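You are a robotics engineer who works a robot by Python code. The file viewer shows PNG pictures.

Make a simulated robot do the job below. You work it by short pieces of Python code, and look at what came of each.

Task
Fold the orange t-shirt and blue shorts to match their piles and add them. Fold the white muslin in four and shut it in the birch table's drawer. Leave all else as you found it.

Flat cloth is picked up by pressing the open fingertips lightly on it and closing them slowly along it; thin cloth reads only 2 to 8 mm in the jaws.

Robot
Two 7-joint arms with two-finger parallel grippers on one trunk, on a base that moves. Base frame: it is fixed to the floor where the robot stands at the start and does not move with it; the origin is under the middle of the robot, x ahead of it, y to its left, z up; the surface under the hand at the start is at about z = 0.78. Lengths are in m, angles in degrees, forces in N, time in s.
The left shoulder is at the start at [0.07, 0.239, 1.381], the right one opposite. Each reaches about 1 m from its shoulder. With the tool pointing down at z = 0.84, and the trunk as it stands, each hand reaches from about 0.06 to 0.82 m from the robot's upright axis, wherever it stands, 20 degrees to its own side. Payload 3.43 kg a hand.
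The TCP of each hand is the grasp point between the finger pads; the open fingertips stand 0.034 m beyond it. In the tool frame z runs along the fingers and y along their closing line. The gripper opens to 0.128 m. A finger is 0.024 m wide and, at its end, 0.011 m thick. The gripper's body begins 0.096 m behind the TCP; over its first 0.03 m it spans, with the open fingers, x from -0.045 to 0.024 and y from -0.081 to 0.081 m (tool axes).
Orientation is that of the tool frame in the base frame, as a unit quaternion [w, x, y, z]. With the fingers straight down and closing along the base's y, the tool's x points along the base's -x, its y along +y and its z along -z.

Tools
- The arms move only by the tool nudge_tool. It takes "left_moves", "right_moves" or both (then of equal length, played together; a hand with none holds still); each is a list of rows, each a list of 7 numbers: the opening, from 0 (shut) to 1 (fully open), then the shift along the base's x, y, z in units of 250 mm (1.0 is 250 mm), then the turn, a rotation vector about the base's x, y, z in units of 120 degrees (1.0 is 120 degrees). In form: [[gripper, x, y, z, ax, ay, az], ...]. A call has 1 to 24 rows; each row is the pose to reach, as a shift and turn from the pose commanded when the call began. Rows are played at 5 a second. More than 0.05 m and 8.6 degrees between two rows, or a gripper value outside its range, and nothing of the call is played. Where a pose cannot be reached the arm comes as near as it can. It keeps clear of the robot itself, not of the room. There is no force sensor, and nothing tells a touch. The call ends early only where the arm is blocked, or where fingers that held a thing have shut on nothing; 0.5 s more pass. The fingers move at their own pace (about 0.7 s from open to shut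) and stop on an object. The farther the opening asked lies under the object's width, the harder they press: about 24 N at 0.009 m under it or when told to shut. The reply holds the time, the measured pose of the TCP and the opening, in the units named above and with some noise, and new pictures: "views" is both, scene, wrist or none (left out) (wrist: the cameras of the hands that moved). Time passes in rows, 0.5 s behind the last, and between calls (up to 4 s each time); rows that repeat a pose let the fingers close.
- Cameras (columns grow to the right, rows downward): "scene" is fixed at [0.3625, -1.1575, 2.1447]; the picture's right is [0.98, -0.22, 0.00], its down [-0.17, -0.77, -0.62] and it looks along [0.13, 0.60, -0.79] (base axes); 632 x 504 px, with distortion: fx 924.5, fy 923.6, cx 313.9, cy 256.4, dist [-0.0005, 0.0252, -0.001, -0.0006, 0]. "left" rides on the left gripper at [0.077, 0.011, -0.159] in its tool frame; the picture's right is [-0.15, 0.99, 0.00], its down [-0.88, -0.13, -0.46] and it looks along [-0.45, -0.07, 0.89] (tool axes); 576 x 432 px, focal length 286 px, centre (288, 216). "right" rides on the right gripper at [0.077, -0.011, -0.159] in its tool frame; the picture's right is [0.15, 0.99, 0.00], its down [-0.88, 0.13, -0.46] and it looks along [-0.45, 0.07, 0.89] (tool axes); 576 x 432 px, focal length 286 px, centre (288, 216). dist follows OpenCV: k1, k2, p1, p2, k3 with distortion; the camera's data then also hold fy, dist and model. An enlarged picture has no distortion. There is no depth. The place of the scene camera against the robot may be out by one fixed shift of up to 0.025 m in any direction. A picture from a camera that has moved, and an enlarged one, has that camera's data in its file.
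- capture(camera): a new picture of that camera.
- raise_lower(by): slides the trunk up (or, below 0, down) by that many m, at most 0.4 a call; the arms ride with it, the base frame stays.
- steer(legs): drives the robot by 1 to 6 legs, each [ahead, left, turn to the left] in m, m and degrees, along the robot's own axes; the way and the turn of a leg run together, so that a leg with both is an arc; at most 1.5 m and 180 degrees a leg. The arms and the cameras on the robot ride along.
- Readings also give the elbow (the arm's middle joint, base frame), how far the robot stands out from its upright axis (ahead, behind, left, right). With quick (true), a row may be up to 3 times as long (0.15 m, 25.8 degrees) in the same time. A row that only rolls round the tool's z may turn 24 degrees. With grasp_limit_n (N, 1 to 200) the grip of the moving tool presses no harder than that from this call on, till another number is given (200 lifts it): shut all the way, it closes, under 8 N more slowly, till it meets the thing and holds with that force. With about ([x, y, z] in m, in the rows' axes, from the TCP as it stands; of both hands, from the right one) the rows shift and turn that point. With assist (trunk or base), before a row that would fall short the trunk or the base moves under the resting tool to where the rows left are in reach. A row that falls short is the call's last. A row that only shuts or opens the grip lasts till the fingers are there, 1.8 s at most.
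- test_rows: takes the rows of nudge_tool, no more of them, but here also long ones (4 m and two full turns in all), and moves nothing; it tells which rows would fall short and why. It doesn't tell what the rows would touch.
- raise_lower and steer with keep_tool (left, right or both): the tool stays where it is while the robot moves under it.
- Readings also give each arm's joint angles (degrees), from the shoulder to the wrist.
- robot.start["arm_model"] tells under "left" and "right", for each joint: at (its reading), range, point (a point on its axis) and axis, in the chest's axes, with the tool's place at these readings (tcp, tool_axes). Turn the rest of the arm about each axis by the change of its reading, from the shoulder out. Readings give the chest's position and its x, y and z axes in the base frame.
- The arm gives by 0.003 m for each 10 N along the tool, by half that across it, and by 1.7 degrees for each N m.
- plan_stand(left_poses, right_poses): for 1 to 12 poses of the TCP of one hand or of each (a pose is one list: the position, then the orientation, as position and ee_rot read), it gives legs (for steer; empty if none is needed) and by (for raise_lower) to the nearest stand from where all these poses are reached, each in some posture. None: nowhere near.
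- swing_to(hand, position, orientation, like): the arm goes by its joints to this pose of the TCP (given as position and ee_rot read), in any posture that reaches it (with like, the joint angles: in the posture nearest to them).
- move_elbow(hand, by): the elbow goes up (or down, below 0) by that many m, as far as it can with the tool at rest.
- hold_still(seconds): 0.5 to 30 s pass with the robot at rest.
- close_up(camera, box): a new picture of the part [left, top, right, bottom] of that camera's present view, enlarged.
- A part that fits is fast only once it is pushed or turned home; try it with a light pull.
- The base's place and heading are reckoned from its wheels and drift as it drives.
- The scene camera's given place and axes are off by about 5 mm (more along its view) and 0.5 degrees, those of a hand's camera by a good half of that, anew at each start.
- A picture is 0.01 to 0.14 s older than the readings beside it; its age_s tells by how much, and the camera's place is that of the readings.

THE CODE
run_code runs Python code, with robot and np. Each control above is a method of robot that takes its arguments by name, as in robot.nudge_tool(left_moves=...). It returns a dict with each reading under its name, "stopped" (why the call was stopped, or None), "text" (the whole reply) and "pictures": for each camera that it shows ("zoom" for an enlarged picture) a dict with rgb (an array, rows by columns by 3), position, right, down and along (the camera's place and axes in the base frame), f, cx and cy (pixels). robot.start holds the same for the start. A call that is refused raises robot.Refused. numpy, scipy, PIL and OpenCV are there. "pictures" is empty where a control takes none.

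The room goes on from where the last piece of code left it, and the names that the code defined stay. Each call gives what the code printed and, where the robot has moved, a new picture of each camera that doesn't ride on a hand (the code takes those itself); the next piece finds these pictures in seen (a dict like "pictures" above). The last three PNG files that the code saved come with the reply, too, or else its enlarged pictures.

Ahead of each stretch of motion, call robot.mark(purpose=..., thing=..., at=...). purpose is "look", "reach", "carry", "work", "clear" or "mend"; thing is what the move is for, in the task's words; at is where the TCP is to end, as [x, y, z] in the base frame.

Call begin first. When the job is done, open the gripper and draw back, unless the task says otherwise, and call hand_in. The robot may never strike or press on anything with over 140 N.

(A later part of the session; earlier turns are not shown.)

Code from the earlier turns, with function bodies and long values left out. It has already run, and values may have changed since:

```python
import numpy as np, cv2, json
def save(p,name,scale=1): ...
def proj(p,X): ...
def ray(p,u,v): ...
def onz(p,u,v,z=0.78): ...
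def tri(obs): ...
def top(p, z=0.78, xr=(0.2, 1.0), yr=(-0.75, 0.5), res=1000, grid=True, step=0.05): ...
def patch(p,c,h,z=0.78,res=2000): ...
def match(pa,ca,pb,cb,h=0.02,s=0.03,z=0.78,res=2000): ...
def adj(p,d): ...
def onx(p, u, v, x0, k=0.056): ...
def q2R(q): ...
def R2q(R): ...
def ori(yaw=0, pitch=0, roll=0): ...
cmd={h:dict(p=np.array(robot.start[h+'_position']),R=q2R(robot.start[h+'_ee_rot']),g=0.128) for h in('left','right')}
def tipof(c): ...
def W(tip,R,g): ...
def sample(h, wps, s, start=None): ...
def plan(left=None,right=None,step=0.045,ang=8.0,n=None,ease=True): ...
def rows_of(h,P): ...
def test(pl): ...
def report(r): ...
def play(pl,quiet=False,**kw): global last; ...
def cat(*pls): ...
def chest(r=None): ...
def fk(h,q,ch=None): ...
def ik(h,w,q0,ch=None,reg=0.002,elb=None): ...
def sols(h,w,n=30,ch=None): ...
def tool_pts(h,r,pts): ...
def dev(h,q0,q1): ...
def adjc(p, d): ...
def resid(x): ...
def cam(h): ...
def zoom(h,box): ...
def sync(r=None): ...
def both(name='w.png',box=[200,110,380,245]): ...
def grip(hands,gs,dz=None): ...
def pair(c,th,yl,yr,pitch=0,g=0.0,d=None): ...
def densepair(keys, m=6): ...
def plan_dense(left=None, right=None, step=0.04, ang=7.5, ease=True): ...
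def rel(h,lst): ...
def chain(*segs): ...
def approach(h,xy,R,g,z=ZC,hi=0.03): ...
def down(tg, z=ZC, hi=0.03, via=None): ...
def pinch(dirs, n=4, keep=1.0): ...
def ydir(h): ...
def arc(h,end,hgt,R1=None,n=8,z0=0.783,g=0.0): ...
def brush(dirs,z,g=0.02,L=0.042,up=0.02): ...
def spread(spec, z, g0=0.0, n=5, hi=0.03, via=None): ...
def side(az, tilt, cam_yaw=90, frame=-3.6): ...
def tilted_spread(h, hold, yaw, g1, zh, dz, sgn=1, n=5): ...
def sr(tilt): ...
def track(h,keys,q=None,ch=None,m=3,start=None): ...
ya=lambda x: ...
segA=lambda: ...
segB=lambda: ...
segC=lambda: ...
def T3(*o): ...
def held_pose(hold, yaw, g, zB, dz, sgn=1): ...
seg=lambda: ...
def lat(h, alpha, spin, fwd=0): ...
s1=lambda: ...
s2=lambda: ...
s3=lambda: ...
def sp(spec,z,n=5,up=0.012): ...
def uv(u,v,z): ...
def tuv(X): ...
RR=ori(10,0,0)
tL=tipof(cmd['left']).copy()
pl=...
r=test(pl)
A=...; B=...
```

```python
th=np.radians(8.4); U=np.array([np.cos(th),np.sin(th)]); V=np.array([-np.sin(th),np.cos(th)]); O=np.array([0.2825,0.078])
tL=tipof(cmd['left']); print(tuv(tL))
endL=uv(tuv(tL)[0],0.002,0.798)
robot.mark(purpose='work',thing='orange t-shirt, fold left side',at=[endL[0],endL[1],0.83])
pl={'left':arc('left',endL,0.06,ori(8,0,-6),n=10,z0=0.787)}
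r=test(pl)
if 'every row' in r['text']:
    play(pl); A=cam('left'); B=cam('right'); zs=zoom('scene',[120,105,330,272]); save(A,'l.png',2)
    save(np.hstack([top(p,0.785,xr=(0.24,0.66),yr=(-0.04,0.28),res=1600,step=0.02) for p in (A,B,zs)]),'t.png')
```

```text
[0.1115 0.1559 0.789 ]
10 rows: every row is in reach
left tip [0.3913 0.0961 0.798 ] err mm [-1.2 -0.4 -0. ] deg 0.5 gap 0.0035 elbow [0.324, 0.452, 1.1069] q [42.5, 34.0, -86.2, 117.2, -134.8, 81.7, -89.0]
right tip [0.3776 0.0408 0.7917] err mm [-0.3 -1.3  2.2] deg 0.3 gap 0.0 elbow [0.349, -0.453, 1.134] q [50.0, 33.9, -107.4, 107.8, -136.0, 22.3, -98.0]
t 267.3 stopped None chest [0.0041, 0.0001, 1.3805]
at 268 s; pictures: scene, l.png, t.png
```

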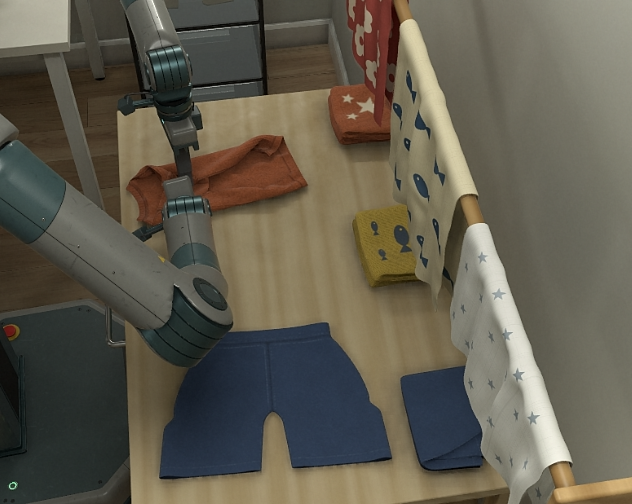

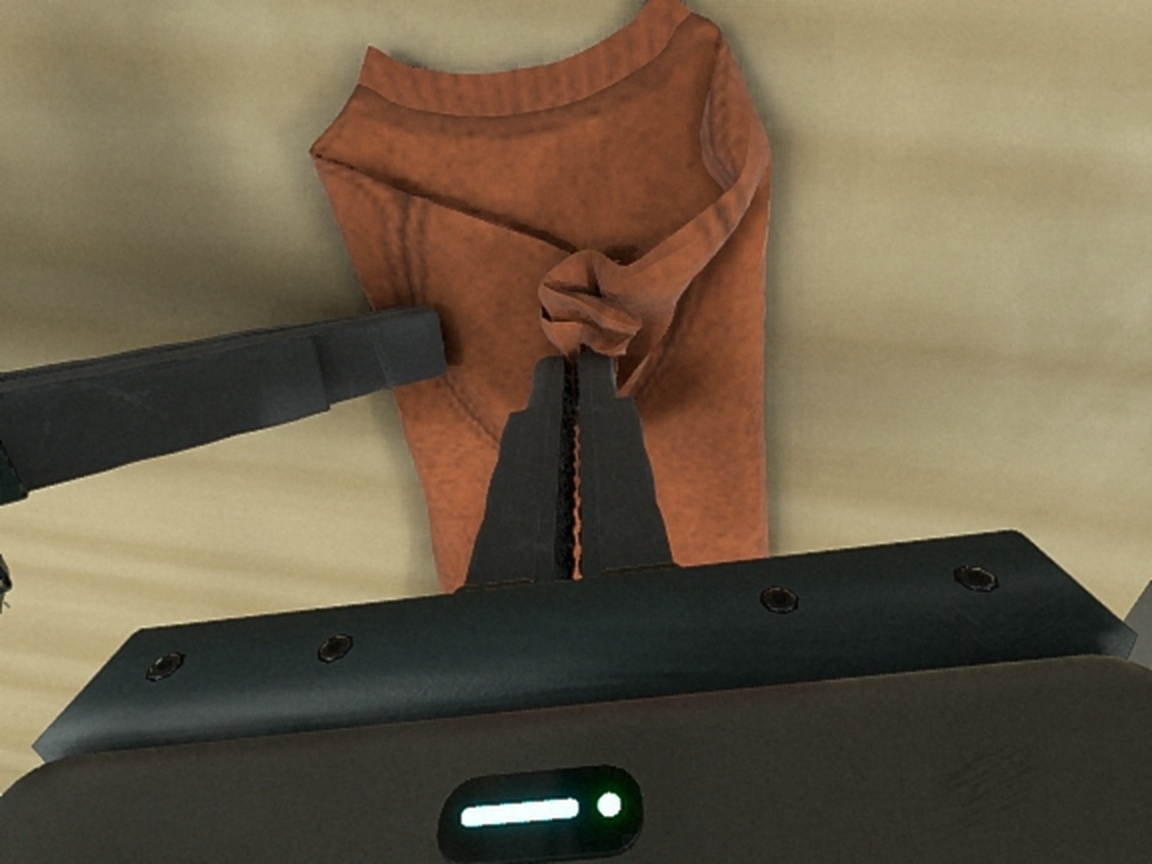

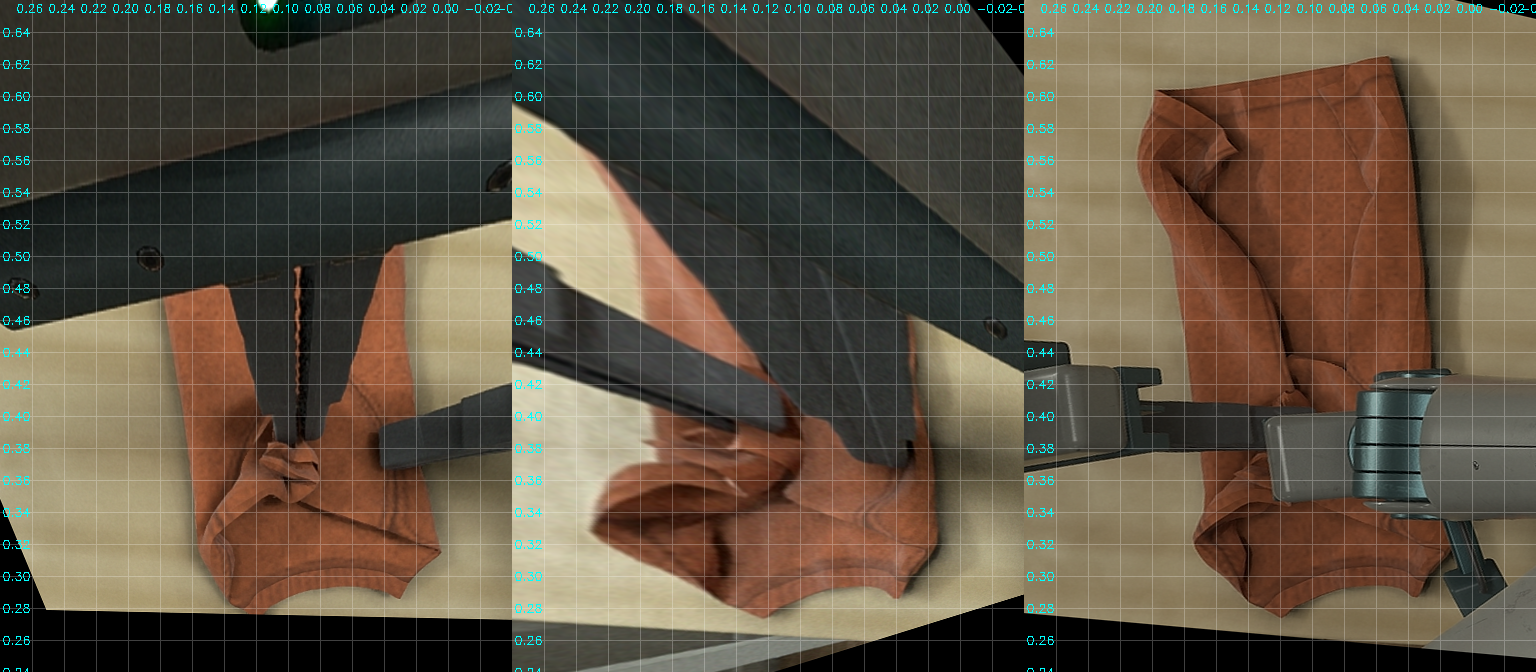

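```python
robot.mark(purpose='clear',thing='orange t-shirt, left cuff',at=[0.41,0.16,0.89])
t=tipof(cmd['left']).copy(); R=cmd['left']['R']; V3=np.r_[V,0]
pl=chain(lambda:{'left':[W(t-V3*0.003,R,0.014),W(t-V3*0.007,R,0.028),W(t-V3*0.010+[0,0,0.002],R,0.042)]},
  lambda:plan(left=[W(t-V3*0.008+[0,0,0.04],ori(8,0,-8),0.042),W([0.41,0.15,0.865],ori(8,0,-15),0.042)]))
r=test(pl)
if 'every row' in r['text']:
    play(pl); A=cam('left'); B=cam('right'); save(A,'l.png',2); save(B,'r.png',2); zs=zoom('scene',[120,115,320,255]); save(zs,'s.png',1.5)
```

```text
7 rows: every row is in reach
left tip [0.4088 0.1497 0.8648] err mm [-1.1 -0.6 -0.1] deg 0.5 gap 0.0424 elbow [0.296, 0.534, 1.165] q [45.3, 47.7, -80.0, 124.5, -123.7, 73.0, -97.5]
right tip [0.3776 0.0408 0.7916] err mm [-0.3 -1.3  2.1] deg 0.2 gap 0.0 elbow [0.349, -0.453, 1.134] q [50.0, 33.9, -107.3, 107.8, -136.0, 22.4, -98.0]
t 270.1 stopped None chest [0.0041, 0.0005, 1.3805]
at 270 s; pictures: scene, l.png, r.png, s.png
```

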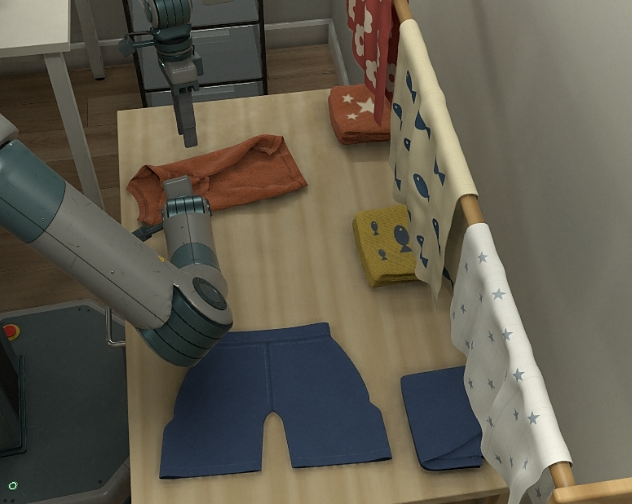

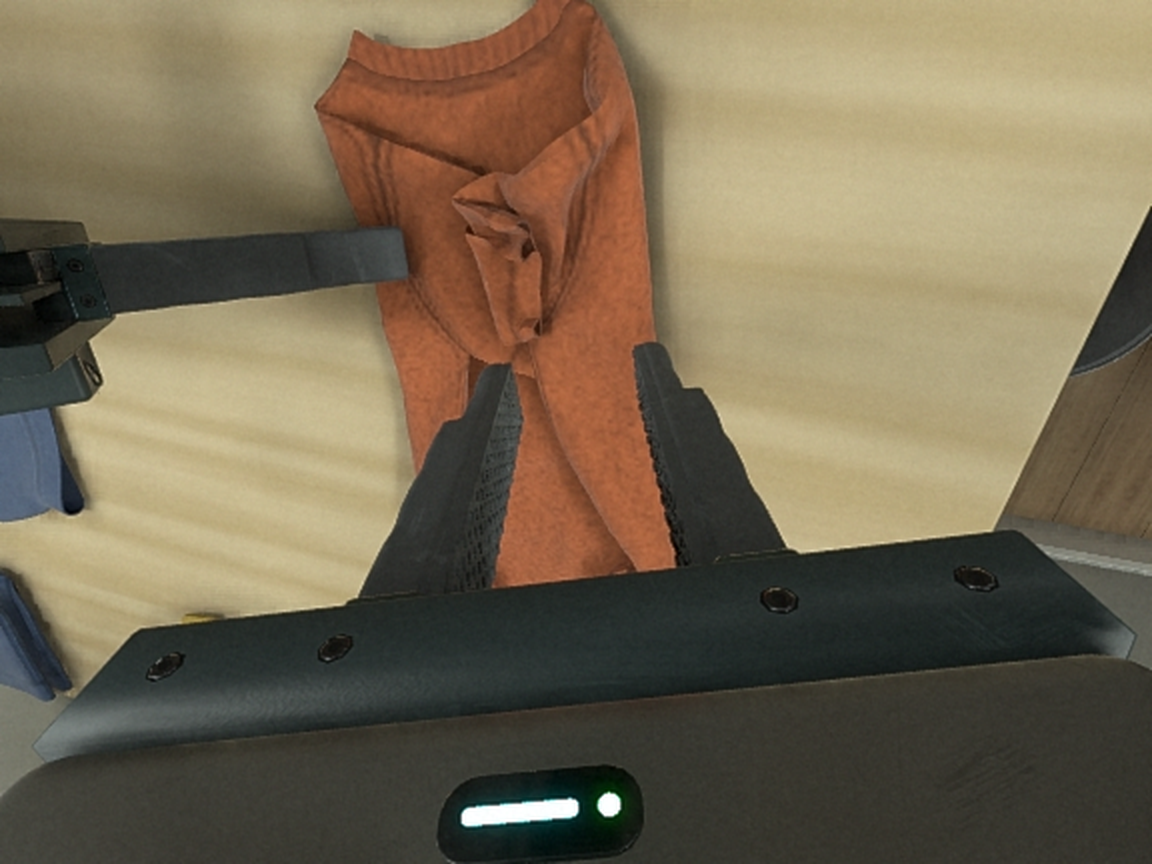

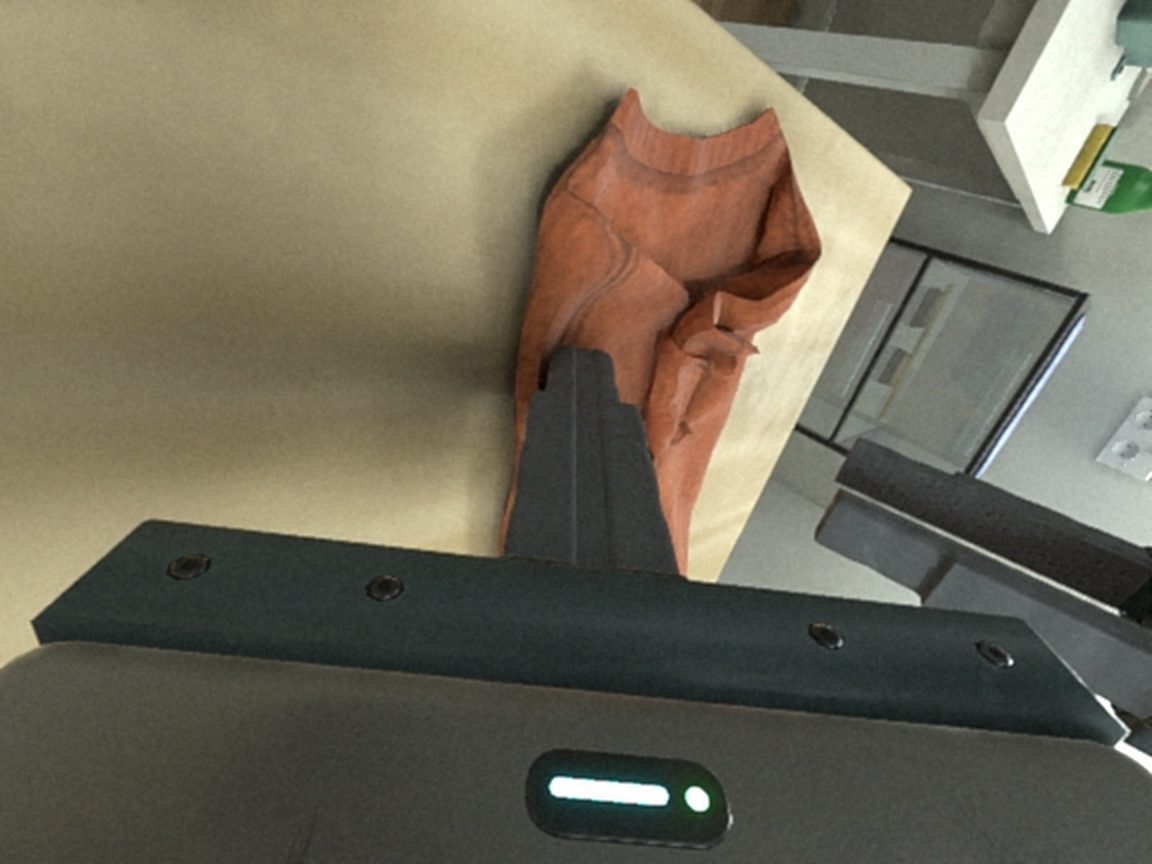

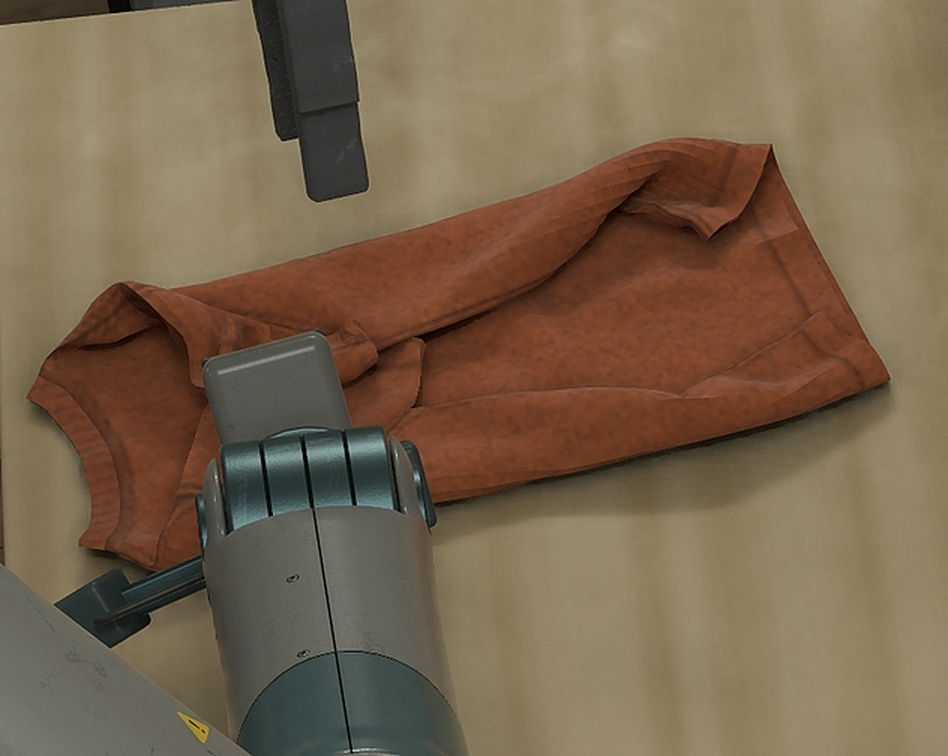

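```python
print('arch',tuv(T3((A,622,95,2),(B,820,255,2),(zs,125,283,1.5))))
print('wad top corner',tuv(T3((A,497,173,2),(B,718,293,2))))
print('wad right',tuv(T3((A,453,200,2),(B,675,335,2))))
print('cuff low corner',tuv(T3((A,543,325,2),(B,688,432,2),(zs,355,322,1.5))))
for nm,(u,v) in dict(corner=(710,238),hemfold=(772,145),kink=(650,178),k2=(620,210),top=(680,140)).items(): print(nm,[tuv(onz(zs,u/1.5,v/1.5,z)) for z in (0.79,0.805)])
za=zoom('left',[200,40,360,200]); save(za,'a.png',1.5)
```

```text
[0.3192 0.1523 0.8128] [0.0045 0.003  0.0044]
arch [0.0472 0.0682 0.8128]
[0.3419 0.0996 0.8034] [0.0002 0.0002]
wad top corner [0.0619 0.0126 0.8034]
[0.3555 0.0776 0.8038] [0.003 0.003]
wad right [ 0.0722 -0.011   0.8038]
[0.4094 0.1171 0.8023] [0.0029 0.0019 0.0032]
cuff low corner [0.1313 0.0202 0.8023]
corner [array([0.2905, 0.0228, 0.79  ]), array([0.2863, 0.0088, 0.805 ])]
hemfold [array([0.3339, 0.0659, 0.79  ]), array([0.3291, 0.0515, 0.805 ])]
kink [array([0.2781, 0.0656, 0.79  ]), array([0.274 , 0.0512, 0.805 ])]
k2 [array([0.26 , 0.052, 0.79 ]), array([0.2561, 0.0378, 0.805 ])]
top [array([0.2977, 0.0829, 0.79  ]), array([0.2933, 0.0683, 0.805 ])]
at 270 s; pictures: a.png
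```

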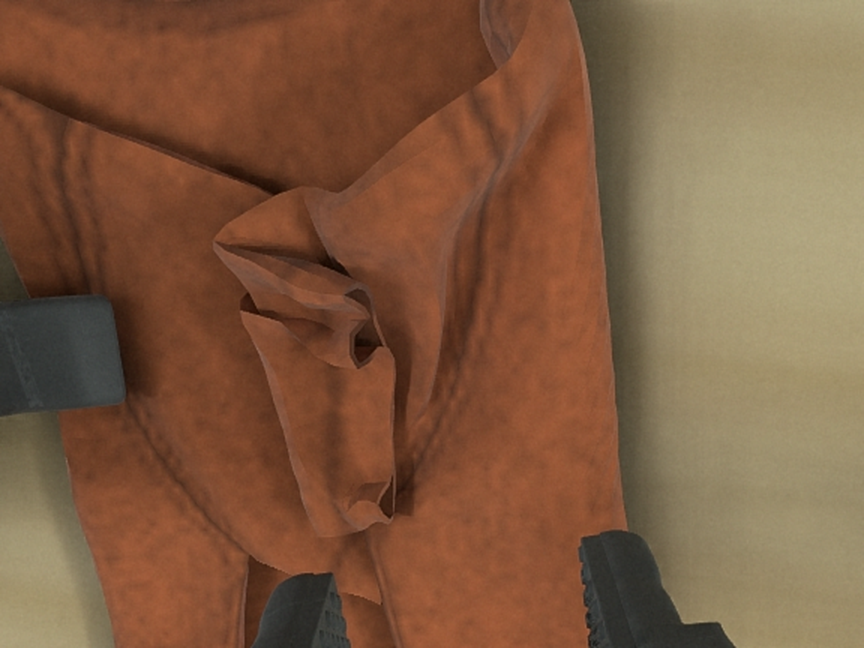

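```python
pa=uv(0.075,0.061,0.7895)
robot.mark(purpose='work',thing='orange t-shirt, smooth left sleeve',at=uv(0.10,-0.06,0.83))
RA=ori(8,0,-45); RS=ori(8,0,17)
def up(p,d): q=np.array(p,float); q[2]+=d; return q
s0=uv(0.102,0.037,0.7905)
pl=chain(lambda:plan(left=[W(uv(0.09,0.07,0.85),ori(8,0,-35),0.01),W(up(pa,0.015),RA,0)],right=[W([0.38,0.04,0.815],ori(7,0,36),0),W(uv(0.102,0.0,0.835),ori(8,0,22),0)]),
   lambda:{'left':[W(up(pa,0.005),RA,0),W(pa,RA,0),W(pa,RA,0),W(pa,RA,0)],'right':[W(uv(0.102,0.025,0.828),ori(8,0,19),0),W(up(s0,0.025),RS,0),W(up(s0,0.008),RS,0),W(s0,RS,0)]})
r=test(pl)
if 'every row' in r['text']:
    play(pl); A=cam('left'); B=cam('right'); save(A,'l.png',2); save(B,'r.png',2)
```

```text
10 rows: every row is in reach
left tip [0.3463 0.1504 0.79  ] err mm [-1.5  1.1  0.6] deg 0.1 gap 0.0 elbow [0.195, 0.586, 1.16] q [28.4, 58.1, -81.7, 110.9, -96.3, 27.6, -141.5]
right tip [0.3775 0.1287 0.7919] err mm [-0.5 -0.8  1.4] deg 0.1 gap 0.0 elbow [0.424, -0.274, 1.1399] q [57.0, 8.8, -107.4, 102.8, -132.2, 61.8, -83.4]
t 272.6 stopped None chest [0.0038, 0.0021, 1.3808]
at 273 s; pictures: scene, l.png, r.png
```

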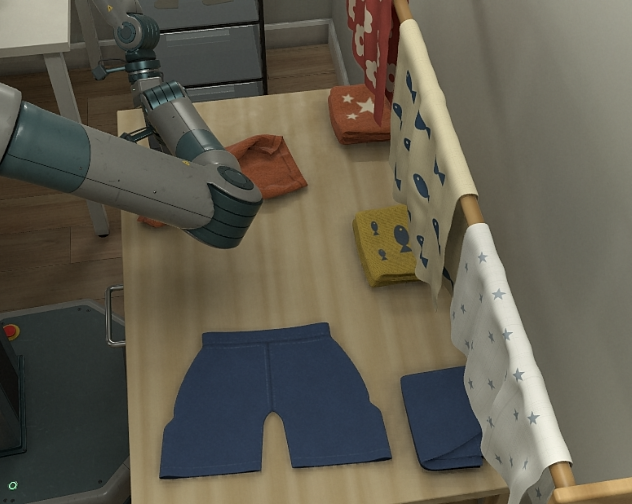

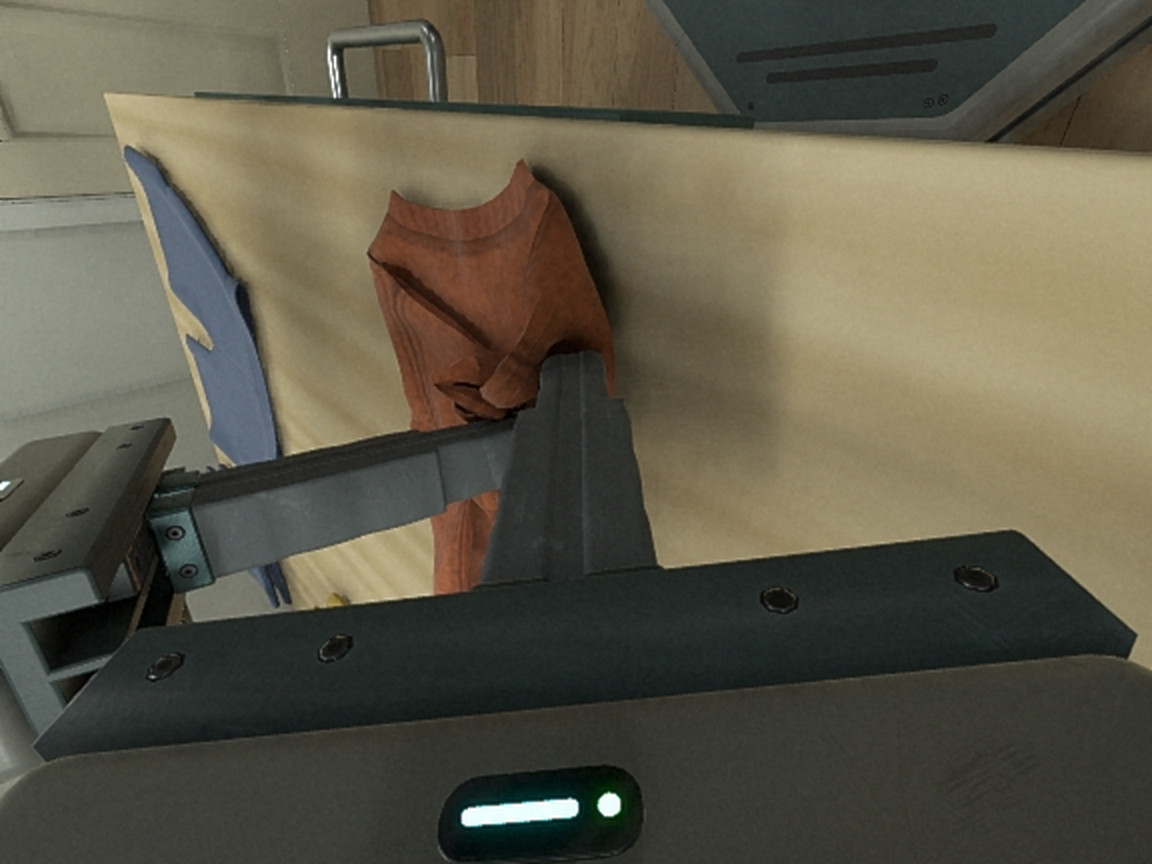

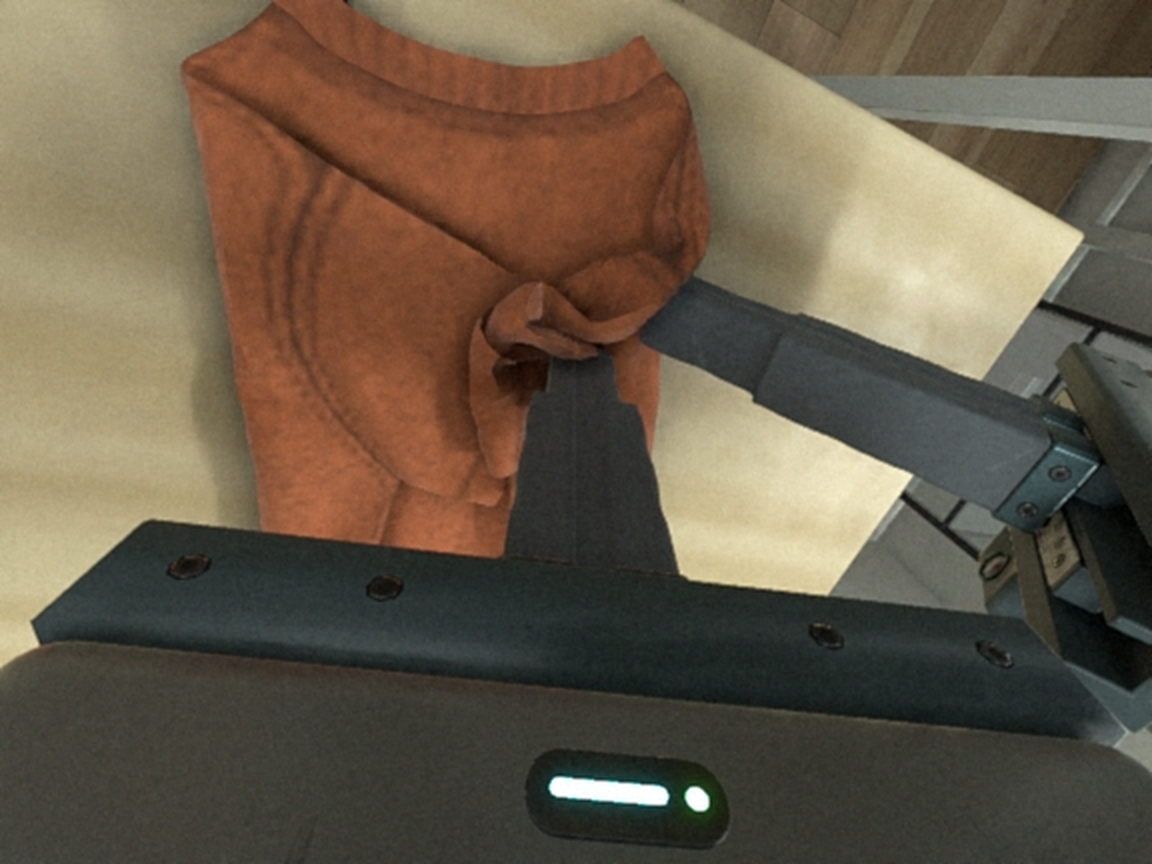

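```python
pa=uv(0.075,0.061,0.7875)
pl={'left':[W(pa,RA,0)]*8,'right':[W(uv(0.102,v,z),ori(8,0,r_),0) for v,z,r_ in ((0.035,0.7912,17),(0.022,0.7918,14),(0.007,0.7925,11),(-0.008,0.793,8),(-0.023,0.7935,6),(-0.038,0.794,5),(-0.048,0.802,5),(-0.055,0.825,6))]}
play(pl)
pl=plan(left=[W(uv(0.075,0.064,0.82),RA,0),W(uv(0.14,0.08,0.85),ori(8,0,-30),0)],right=[W(uv(0.12,-0.06,0.845),ori(8,0,10),0),W(uv(0.16,-0.06,0.865),ori(8,0,15),0)])
play(pl); A=cam('left'); B=cam('right'); save(A,'l.png',2); save(B,'r.png',2)
```

```text
left tip [0.3467 0.1501 0.7898] err mm [-1.1  0.9  2.3] deg 0.1 gap 0.0 elbow [0.195, 0.586, 1.16] q [28.3, 58.1, -81.7, 110.7, -95.6, 27.6, -142.2]
right tip [0.3908 0.0374 0.8253] err mm [-0.5 -1.1  0.3] deg 0.2 gap 0.0 elbow [0.445, -0.314, 1.185] q [63.8, 14.1, -108.8, 110.7, -125.1, 71.7, -83.0]
t 274.9 stopped None chest [0.0035, 0.0016, 1.3808]
left tip [0.4087 0.1783 0.85  ] err mm [-0.5  0.6  0.1] deg 0.3 gap 0.0 elbow [0.238, 0.586, 1.19] q [39.7, 58.0, -78.2, 118.8, -111.3, 49.9, -117.0]
right tip [0.4498 0.0411 0.8658] err mm [ 0.4 -0.9  0.8] deg 0.3 gap 0.0 elbow [0.448, -0.357, 1.214] q [67.2, 20.1, -104.0, 109.7, -119.7, 62.9, -92.3]
t 276.8 stopped None chest [0.0048, 0.0015, 1.3807]
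at 277 s; pictures: scene, l.png, r.png
```

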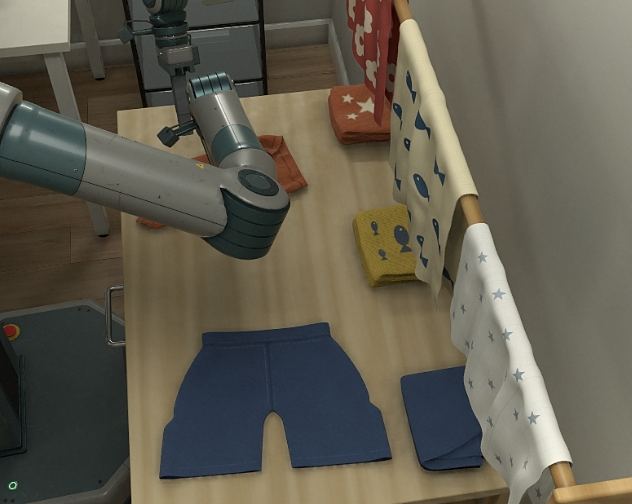

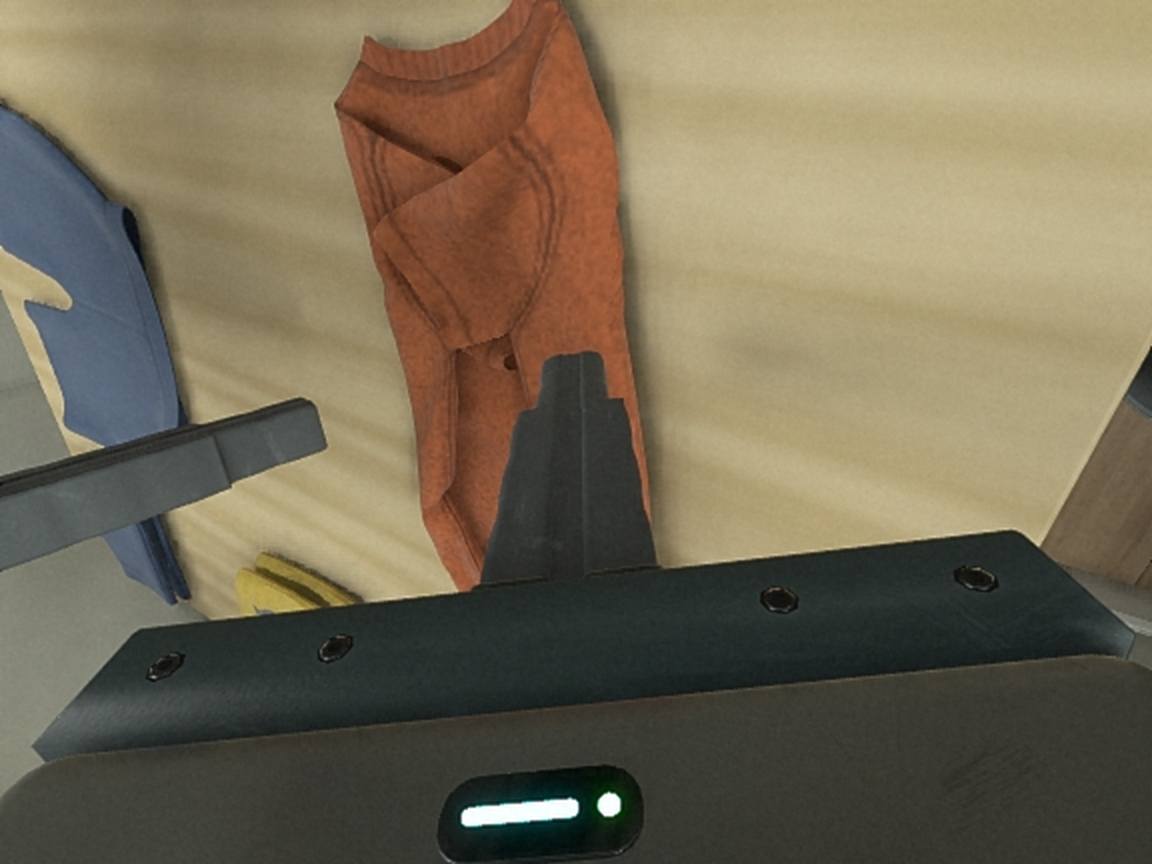

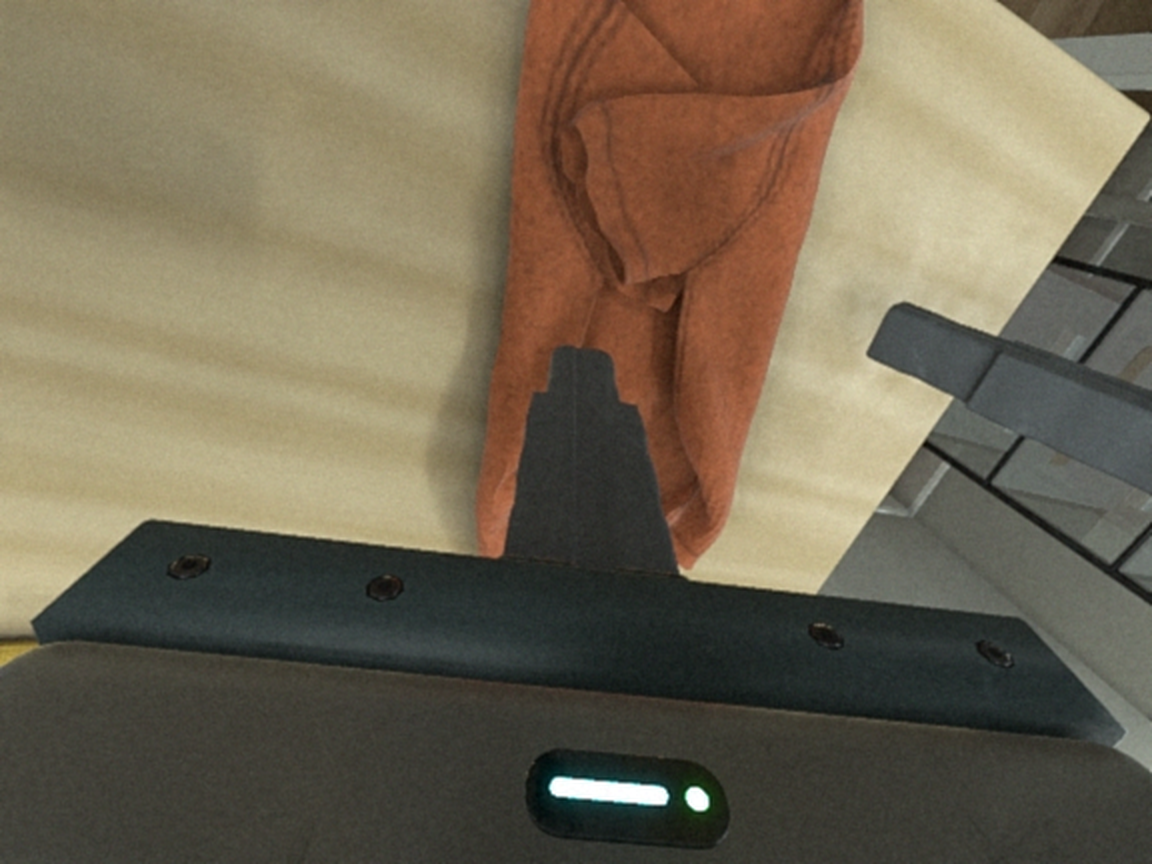

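```python
robot.mark(purpose='work',thing='orange t-shirt, smooth the hem flaps',at=uv(0.22,0.0,0.86))
RA=ori(8,22,8); pa=uv(0.105,0.0,0.789)
pl=chain(lambda:plan(right=[W(uv(0.12,-0.025,0.84),ori(8,14,12),0),W(up(pa,0.014),RA,0)],left=[W(uv(0.2,0.06,0.86),ori(8,-5,-20),0.04),W(uv(0.24,0.0,0.845),ori(8,-10,0),0.085)]),
   lambda:{'right':[W(up(pa,0.005),RA,0),W(pa,RA,0)]})
r=test(pl)
if 'every row' in r['text']:
    play(pl); A=cam('left'); save(A,'l.png',2); zs=zoom('scene',[200,115,330,219]); save(zs,'s.png',1.5)
```

```text
8 rows: every row is in reach
left tip [0.519  0.1124 0.8453] err mm [-0.8 -0.9  0.3] deg 0.4 gap 0.0853 elbow [0.411, 0.405, 1.18] q [59.2, 27.1, -86.5, 93.5, -109.0, 85.4, -105.2]
right tip [0.3859 0.0928 0.7908] err mm [-0.5 -0.5  1.8] deg 0.2 gap 0.0 elbow [0.41, -0.245, 1.119] q [54.2, 4.7, -115.3, 109.8, -157.1, 84.5, -65.9]
t 278.8 stopped None chest [0.0051, 0.0012, 1.3812]
at 279 s; pictures: scene, l.png, s.png
```

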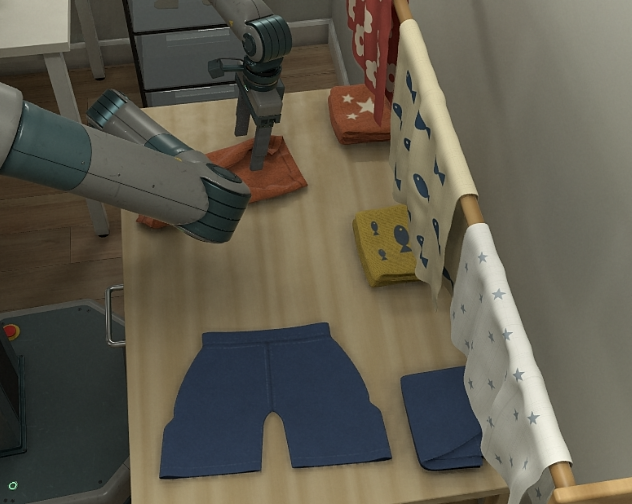

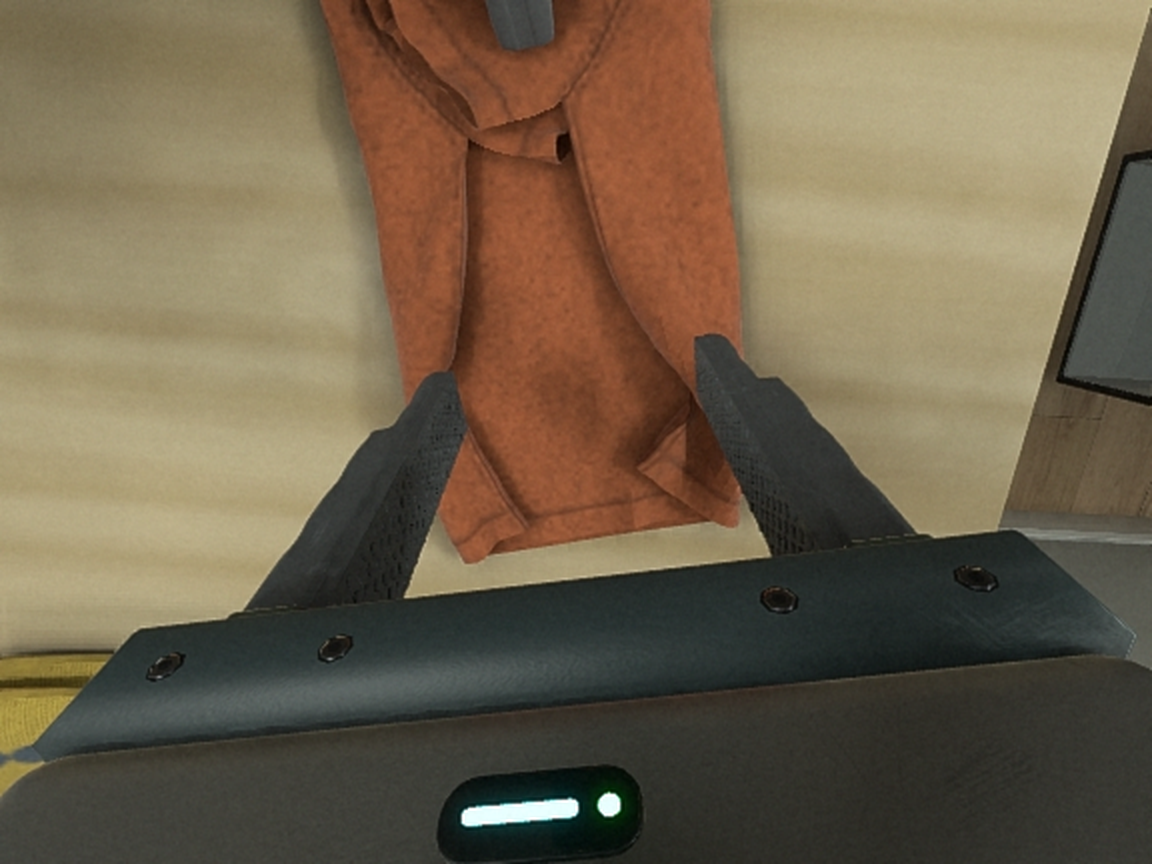

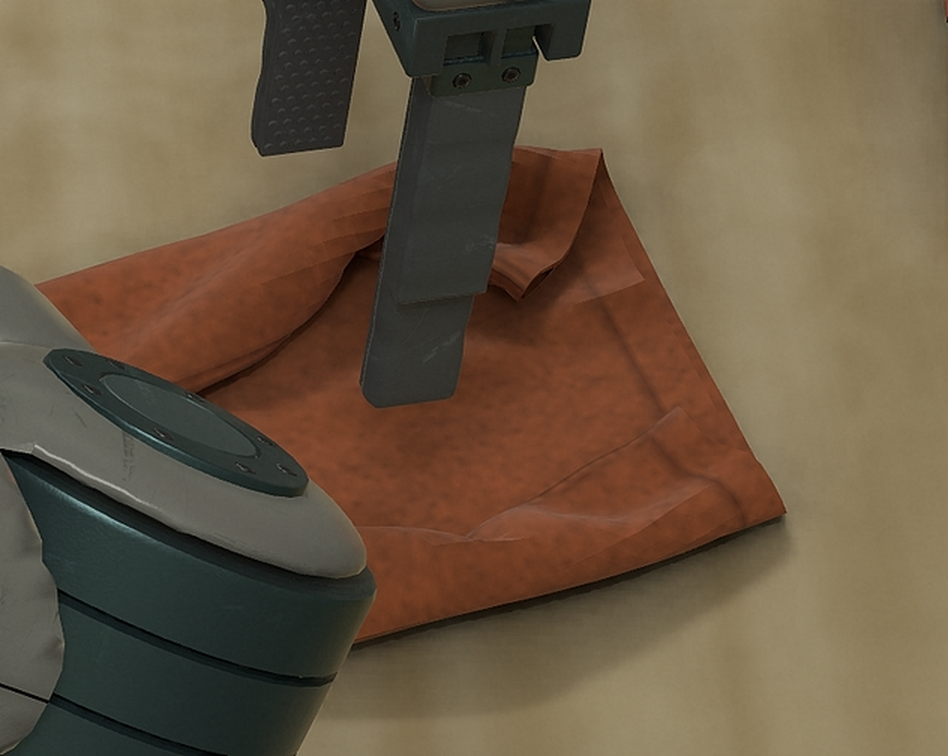

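```python
RS=ori(8,-10,0); g=0.092; v0=-0.008
pl={'left':[W(uv(u,v0,z),RS,g) for u,z in ((0.225,0.825),(0.212,0.803),(0.212,0.7915),(0.225,0.7885),(0.245,0.788),(0.265,0.788),(0.285,0.788),(0.305,0.788),(0.325,0.788),(0.342,0.789),(0.35,0.805),(0.34,0.835),(0.31,0.85))],
    'right':[W(up(pa,-0.001),RA,0)]*13}
r=test(pl)
if 'every row' in r['text']:
    play(pl); A=cam('left'); save(A,'l.png',2); zs=zoom('scene',[200,115,330,219]); save(zs,'s.png',1.5)
```

```text
13 rows: every row is in reach
left tip [0.5896 0.1149 0.8499] err mm [-0.6 -0.6 -0.1] deg 0.3 gap 0.0921 elbow [0.433, 0.375, 1.196] q [62.7, 22.8, -86.1, 79.2, -105.4, 84.4, -115.3]
right tip [0.386  0.0927 0.7903] err mm [-0.4 -0.6  2.3] deg 0.2 gap 0.0 elbow [0.41, -0.245, 1.119] q [54.2, 4.6, -115.3, 109.7, -157.2, 84.5, -65.9]
t 282.4 stopped None chest [0.0054, 0.0007, 1.3811]
at 282 s; pictures: scene, l.png, s.png
```

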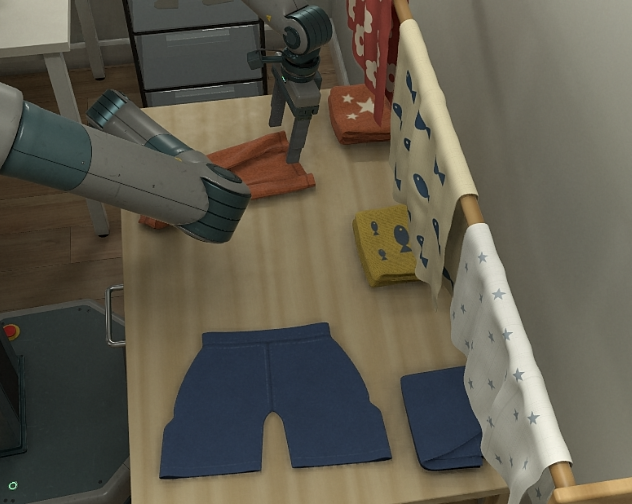

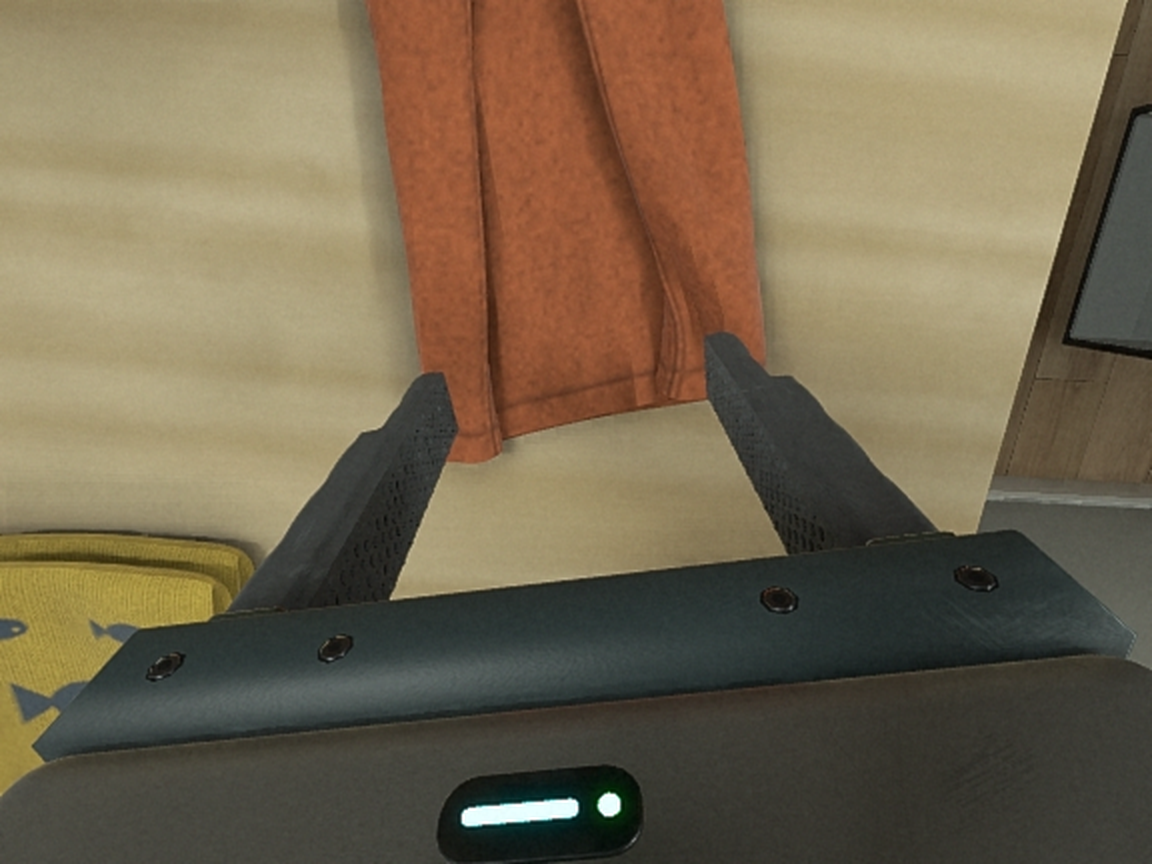

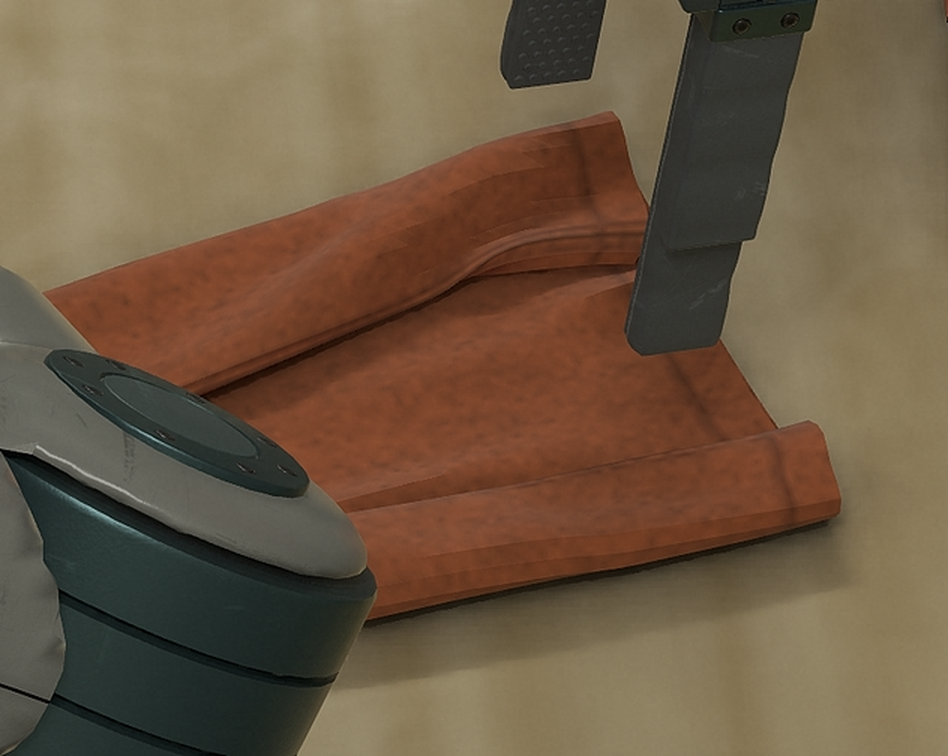

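```python
B=cam('right')
save(np.hstack([top(p,0.786,xr=(0.24,0.68),yr=(-0.02,0.24),res=1800,step=0.02) for p in (A,B,cam('scene'))]),'t.png')
```

```text
at 282 s; pictures: t.png
```

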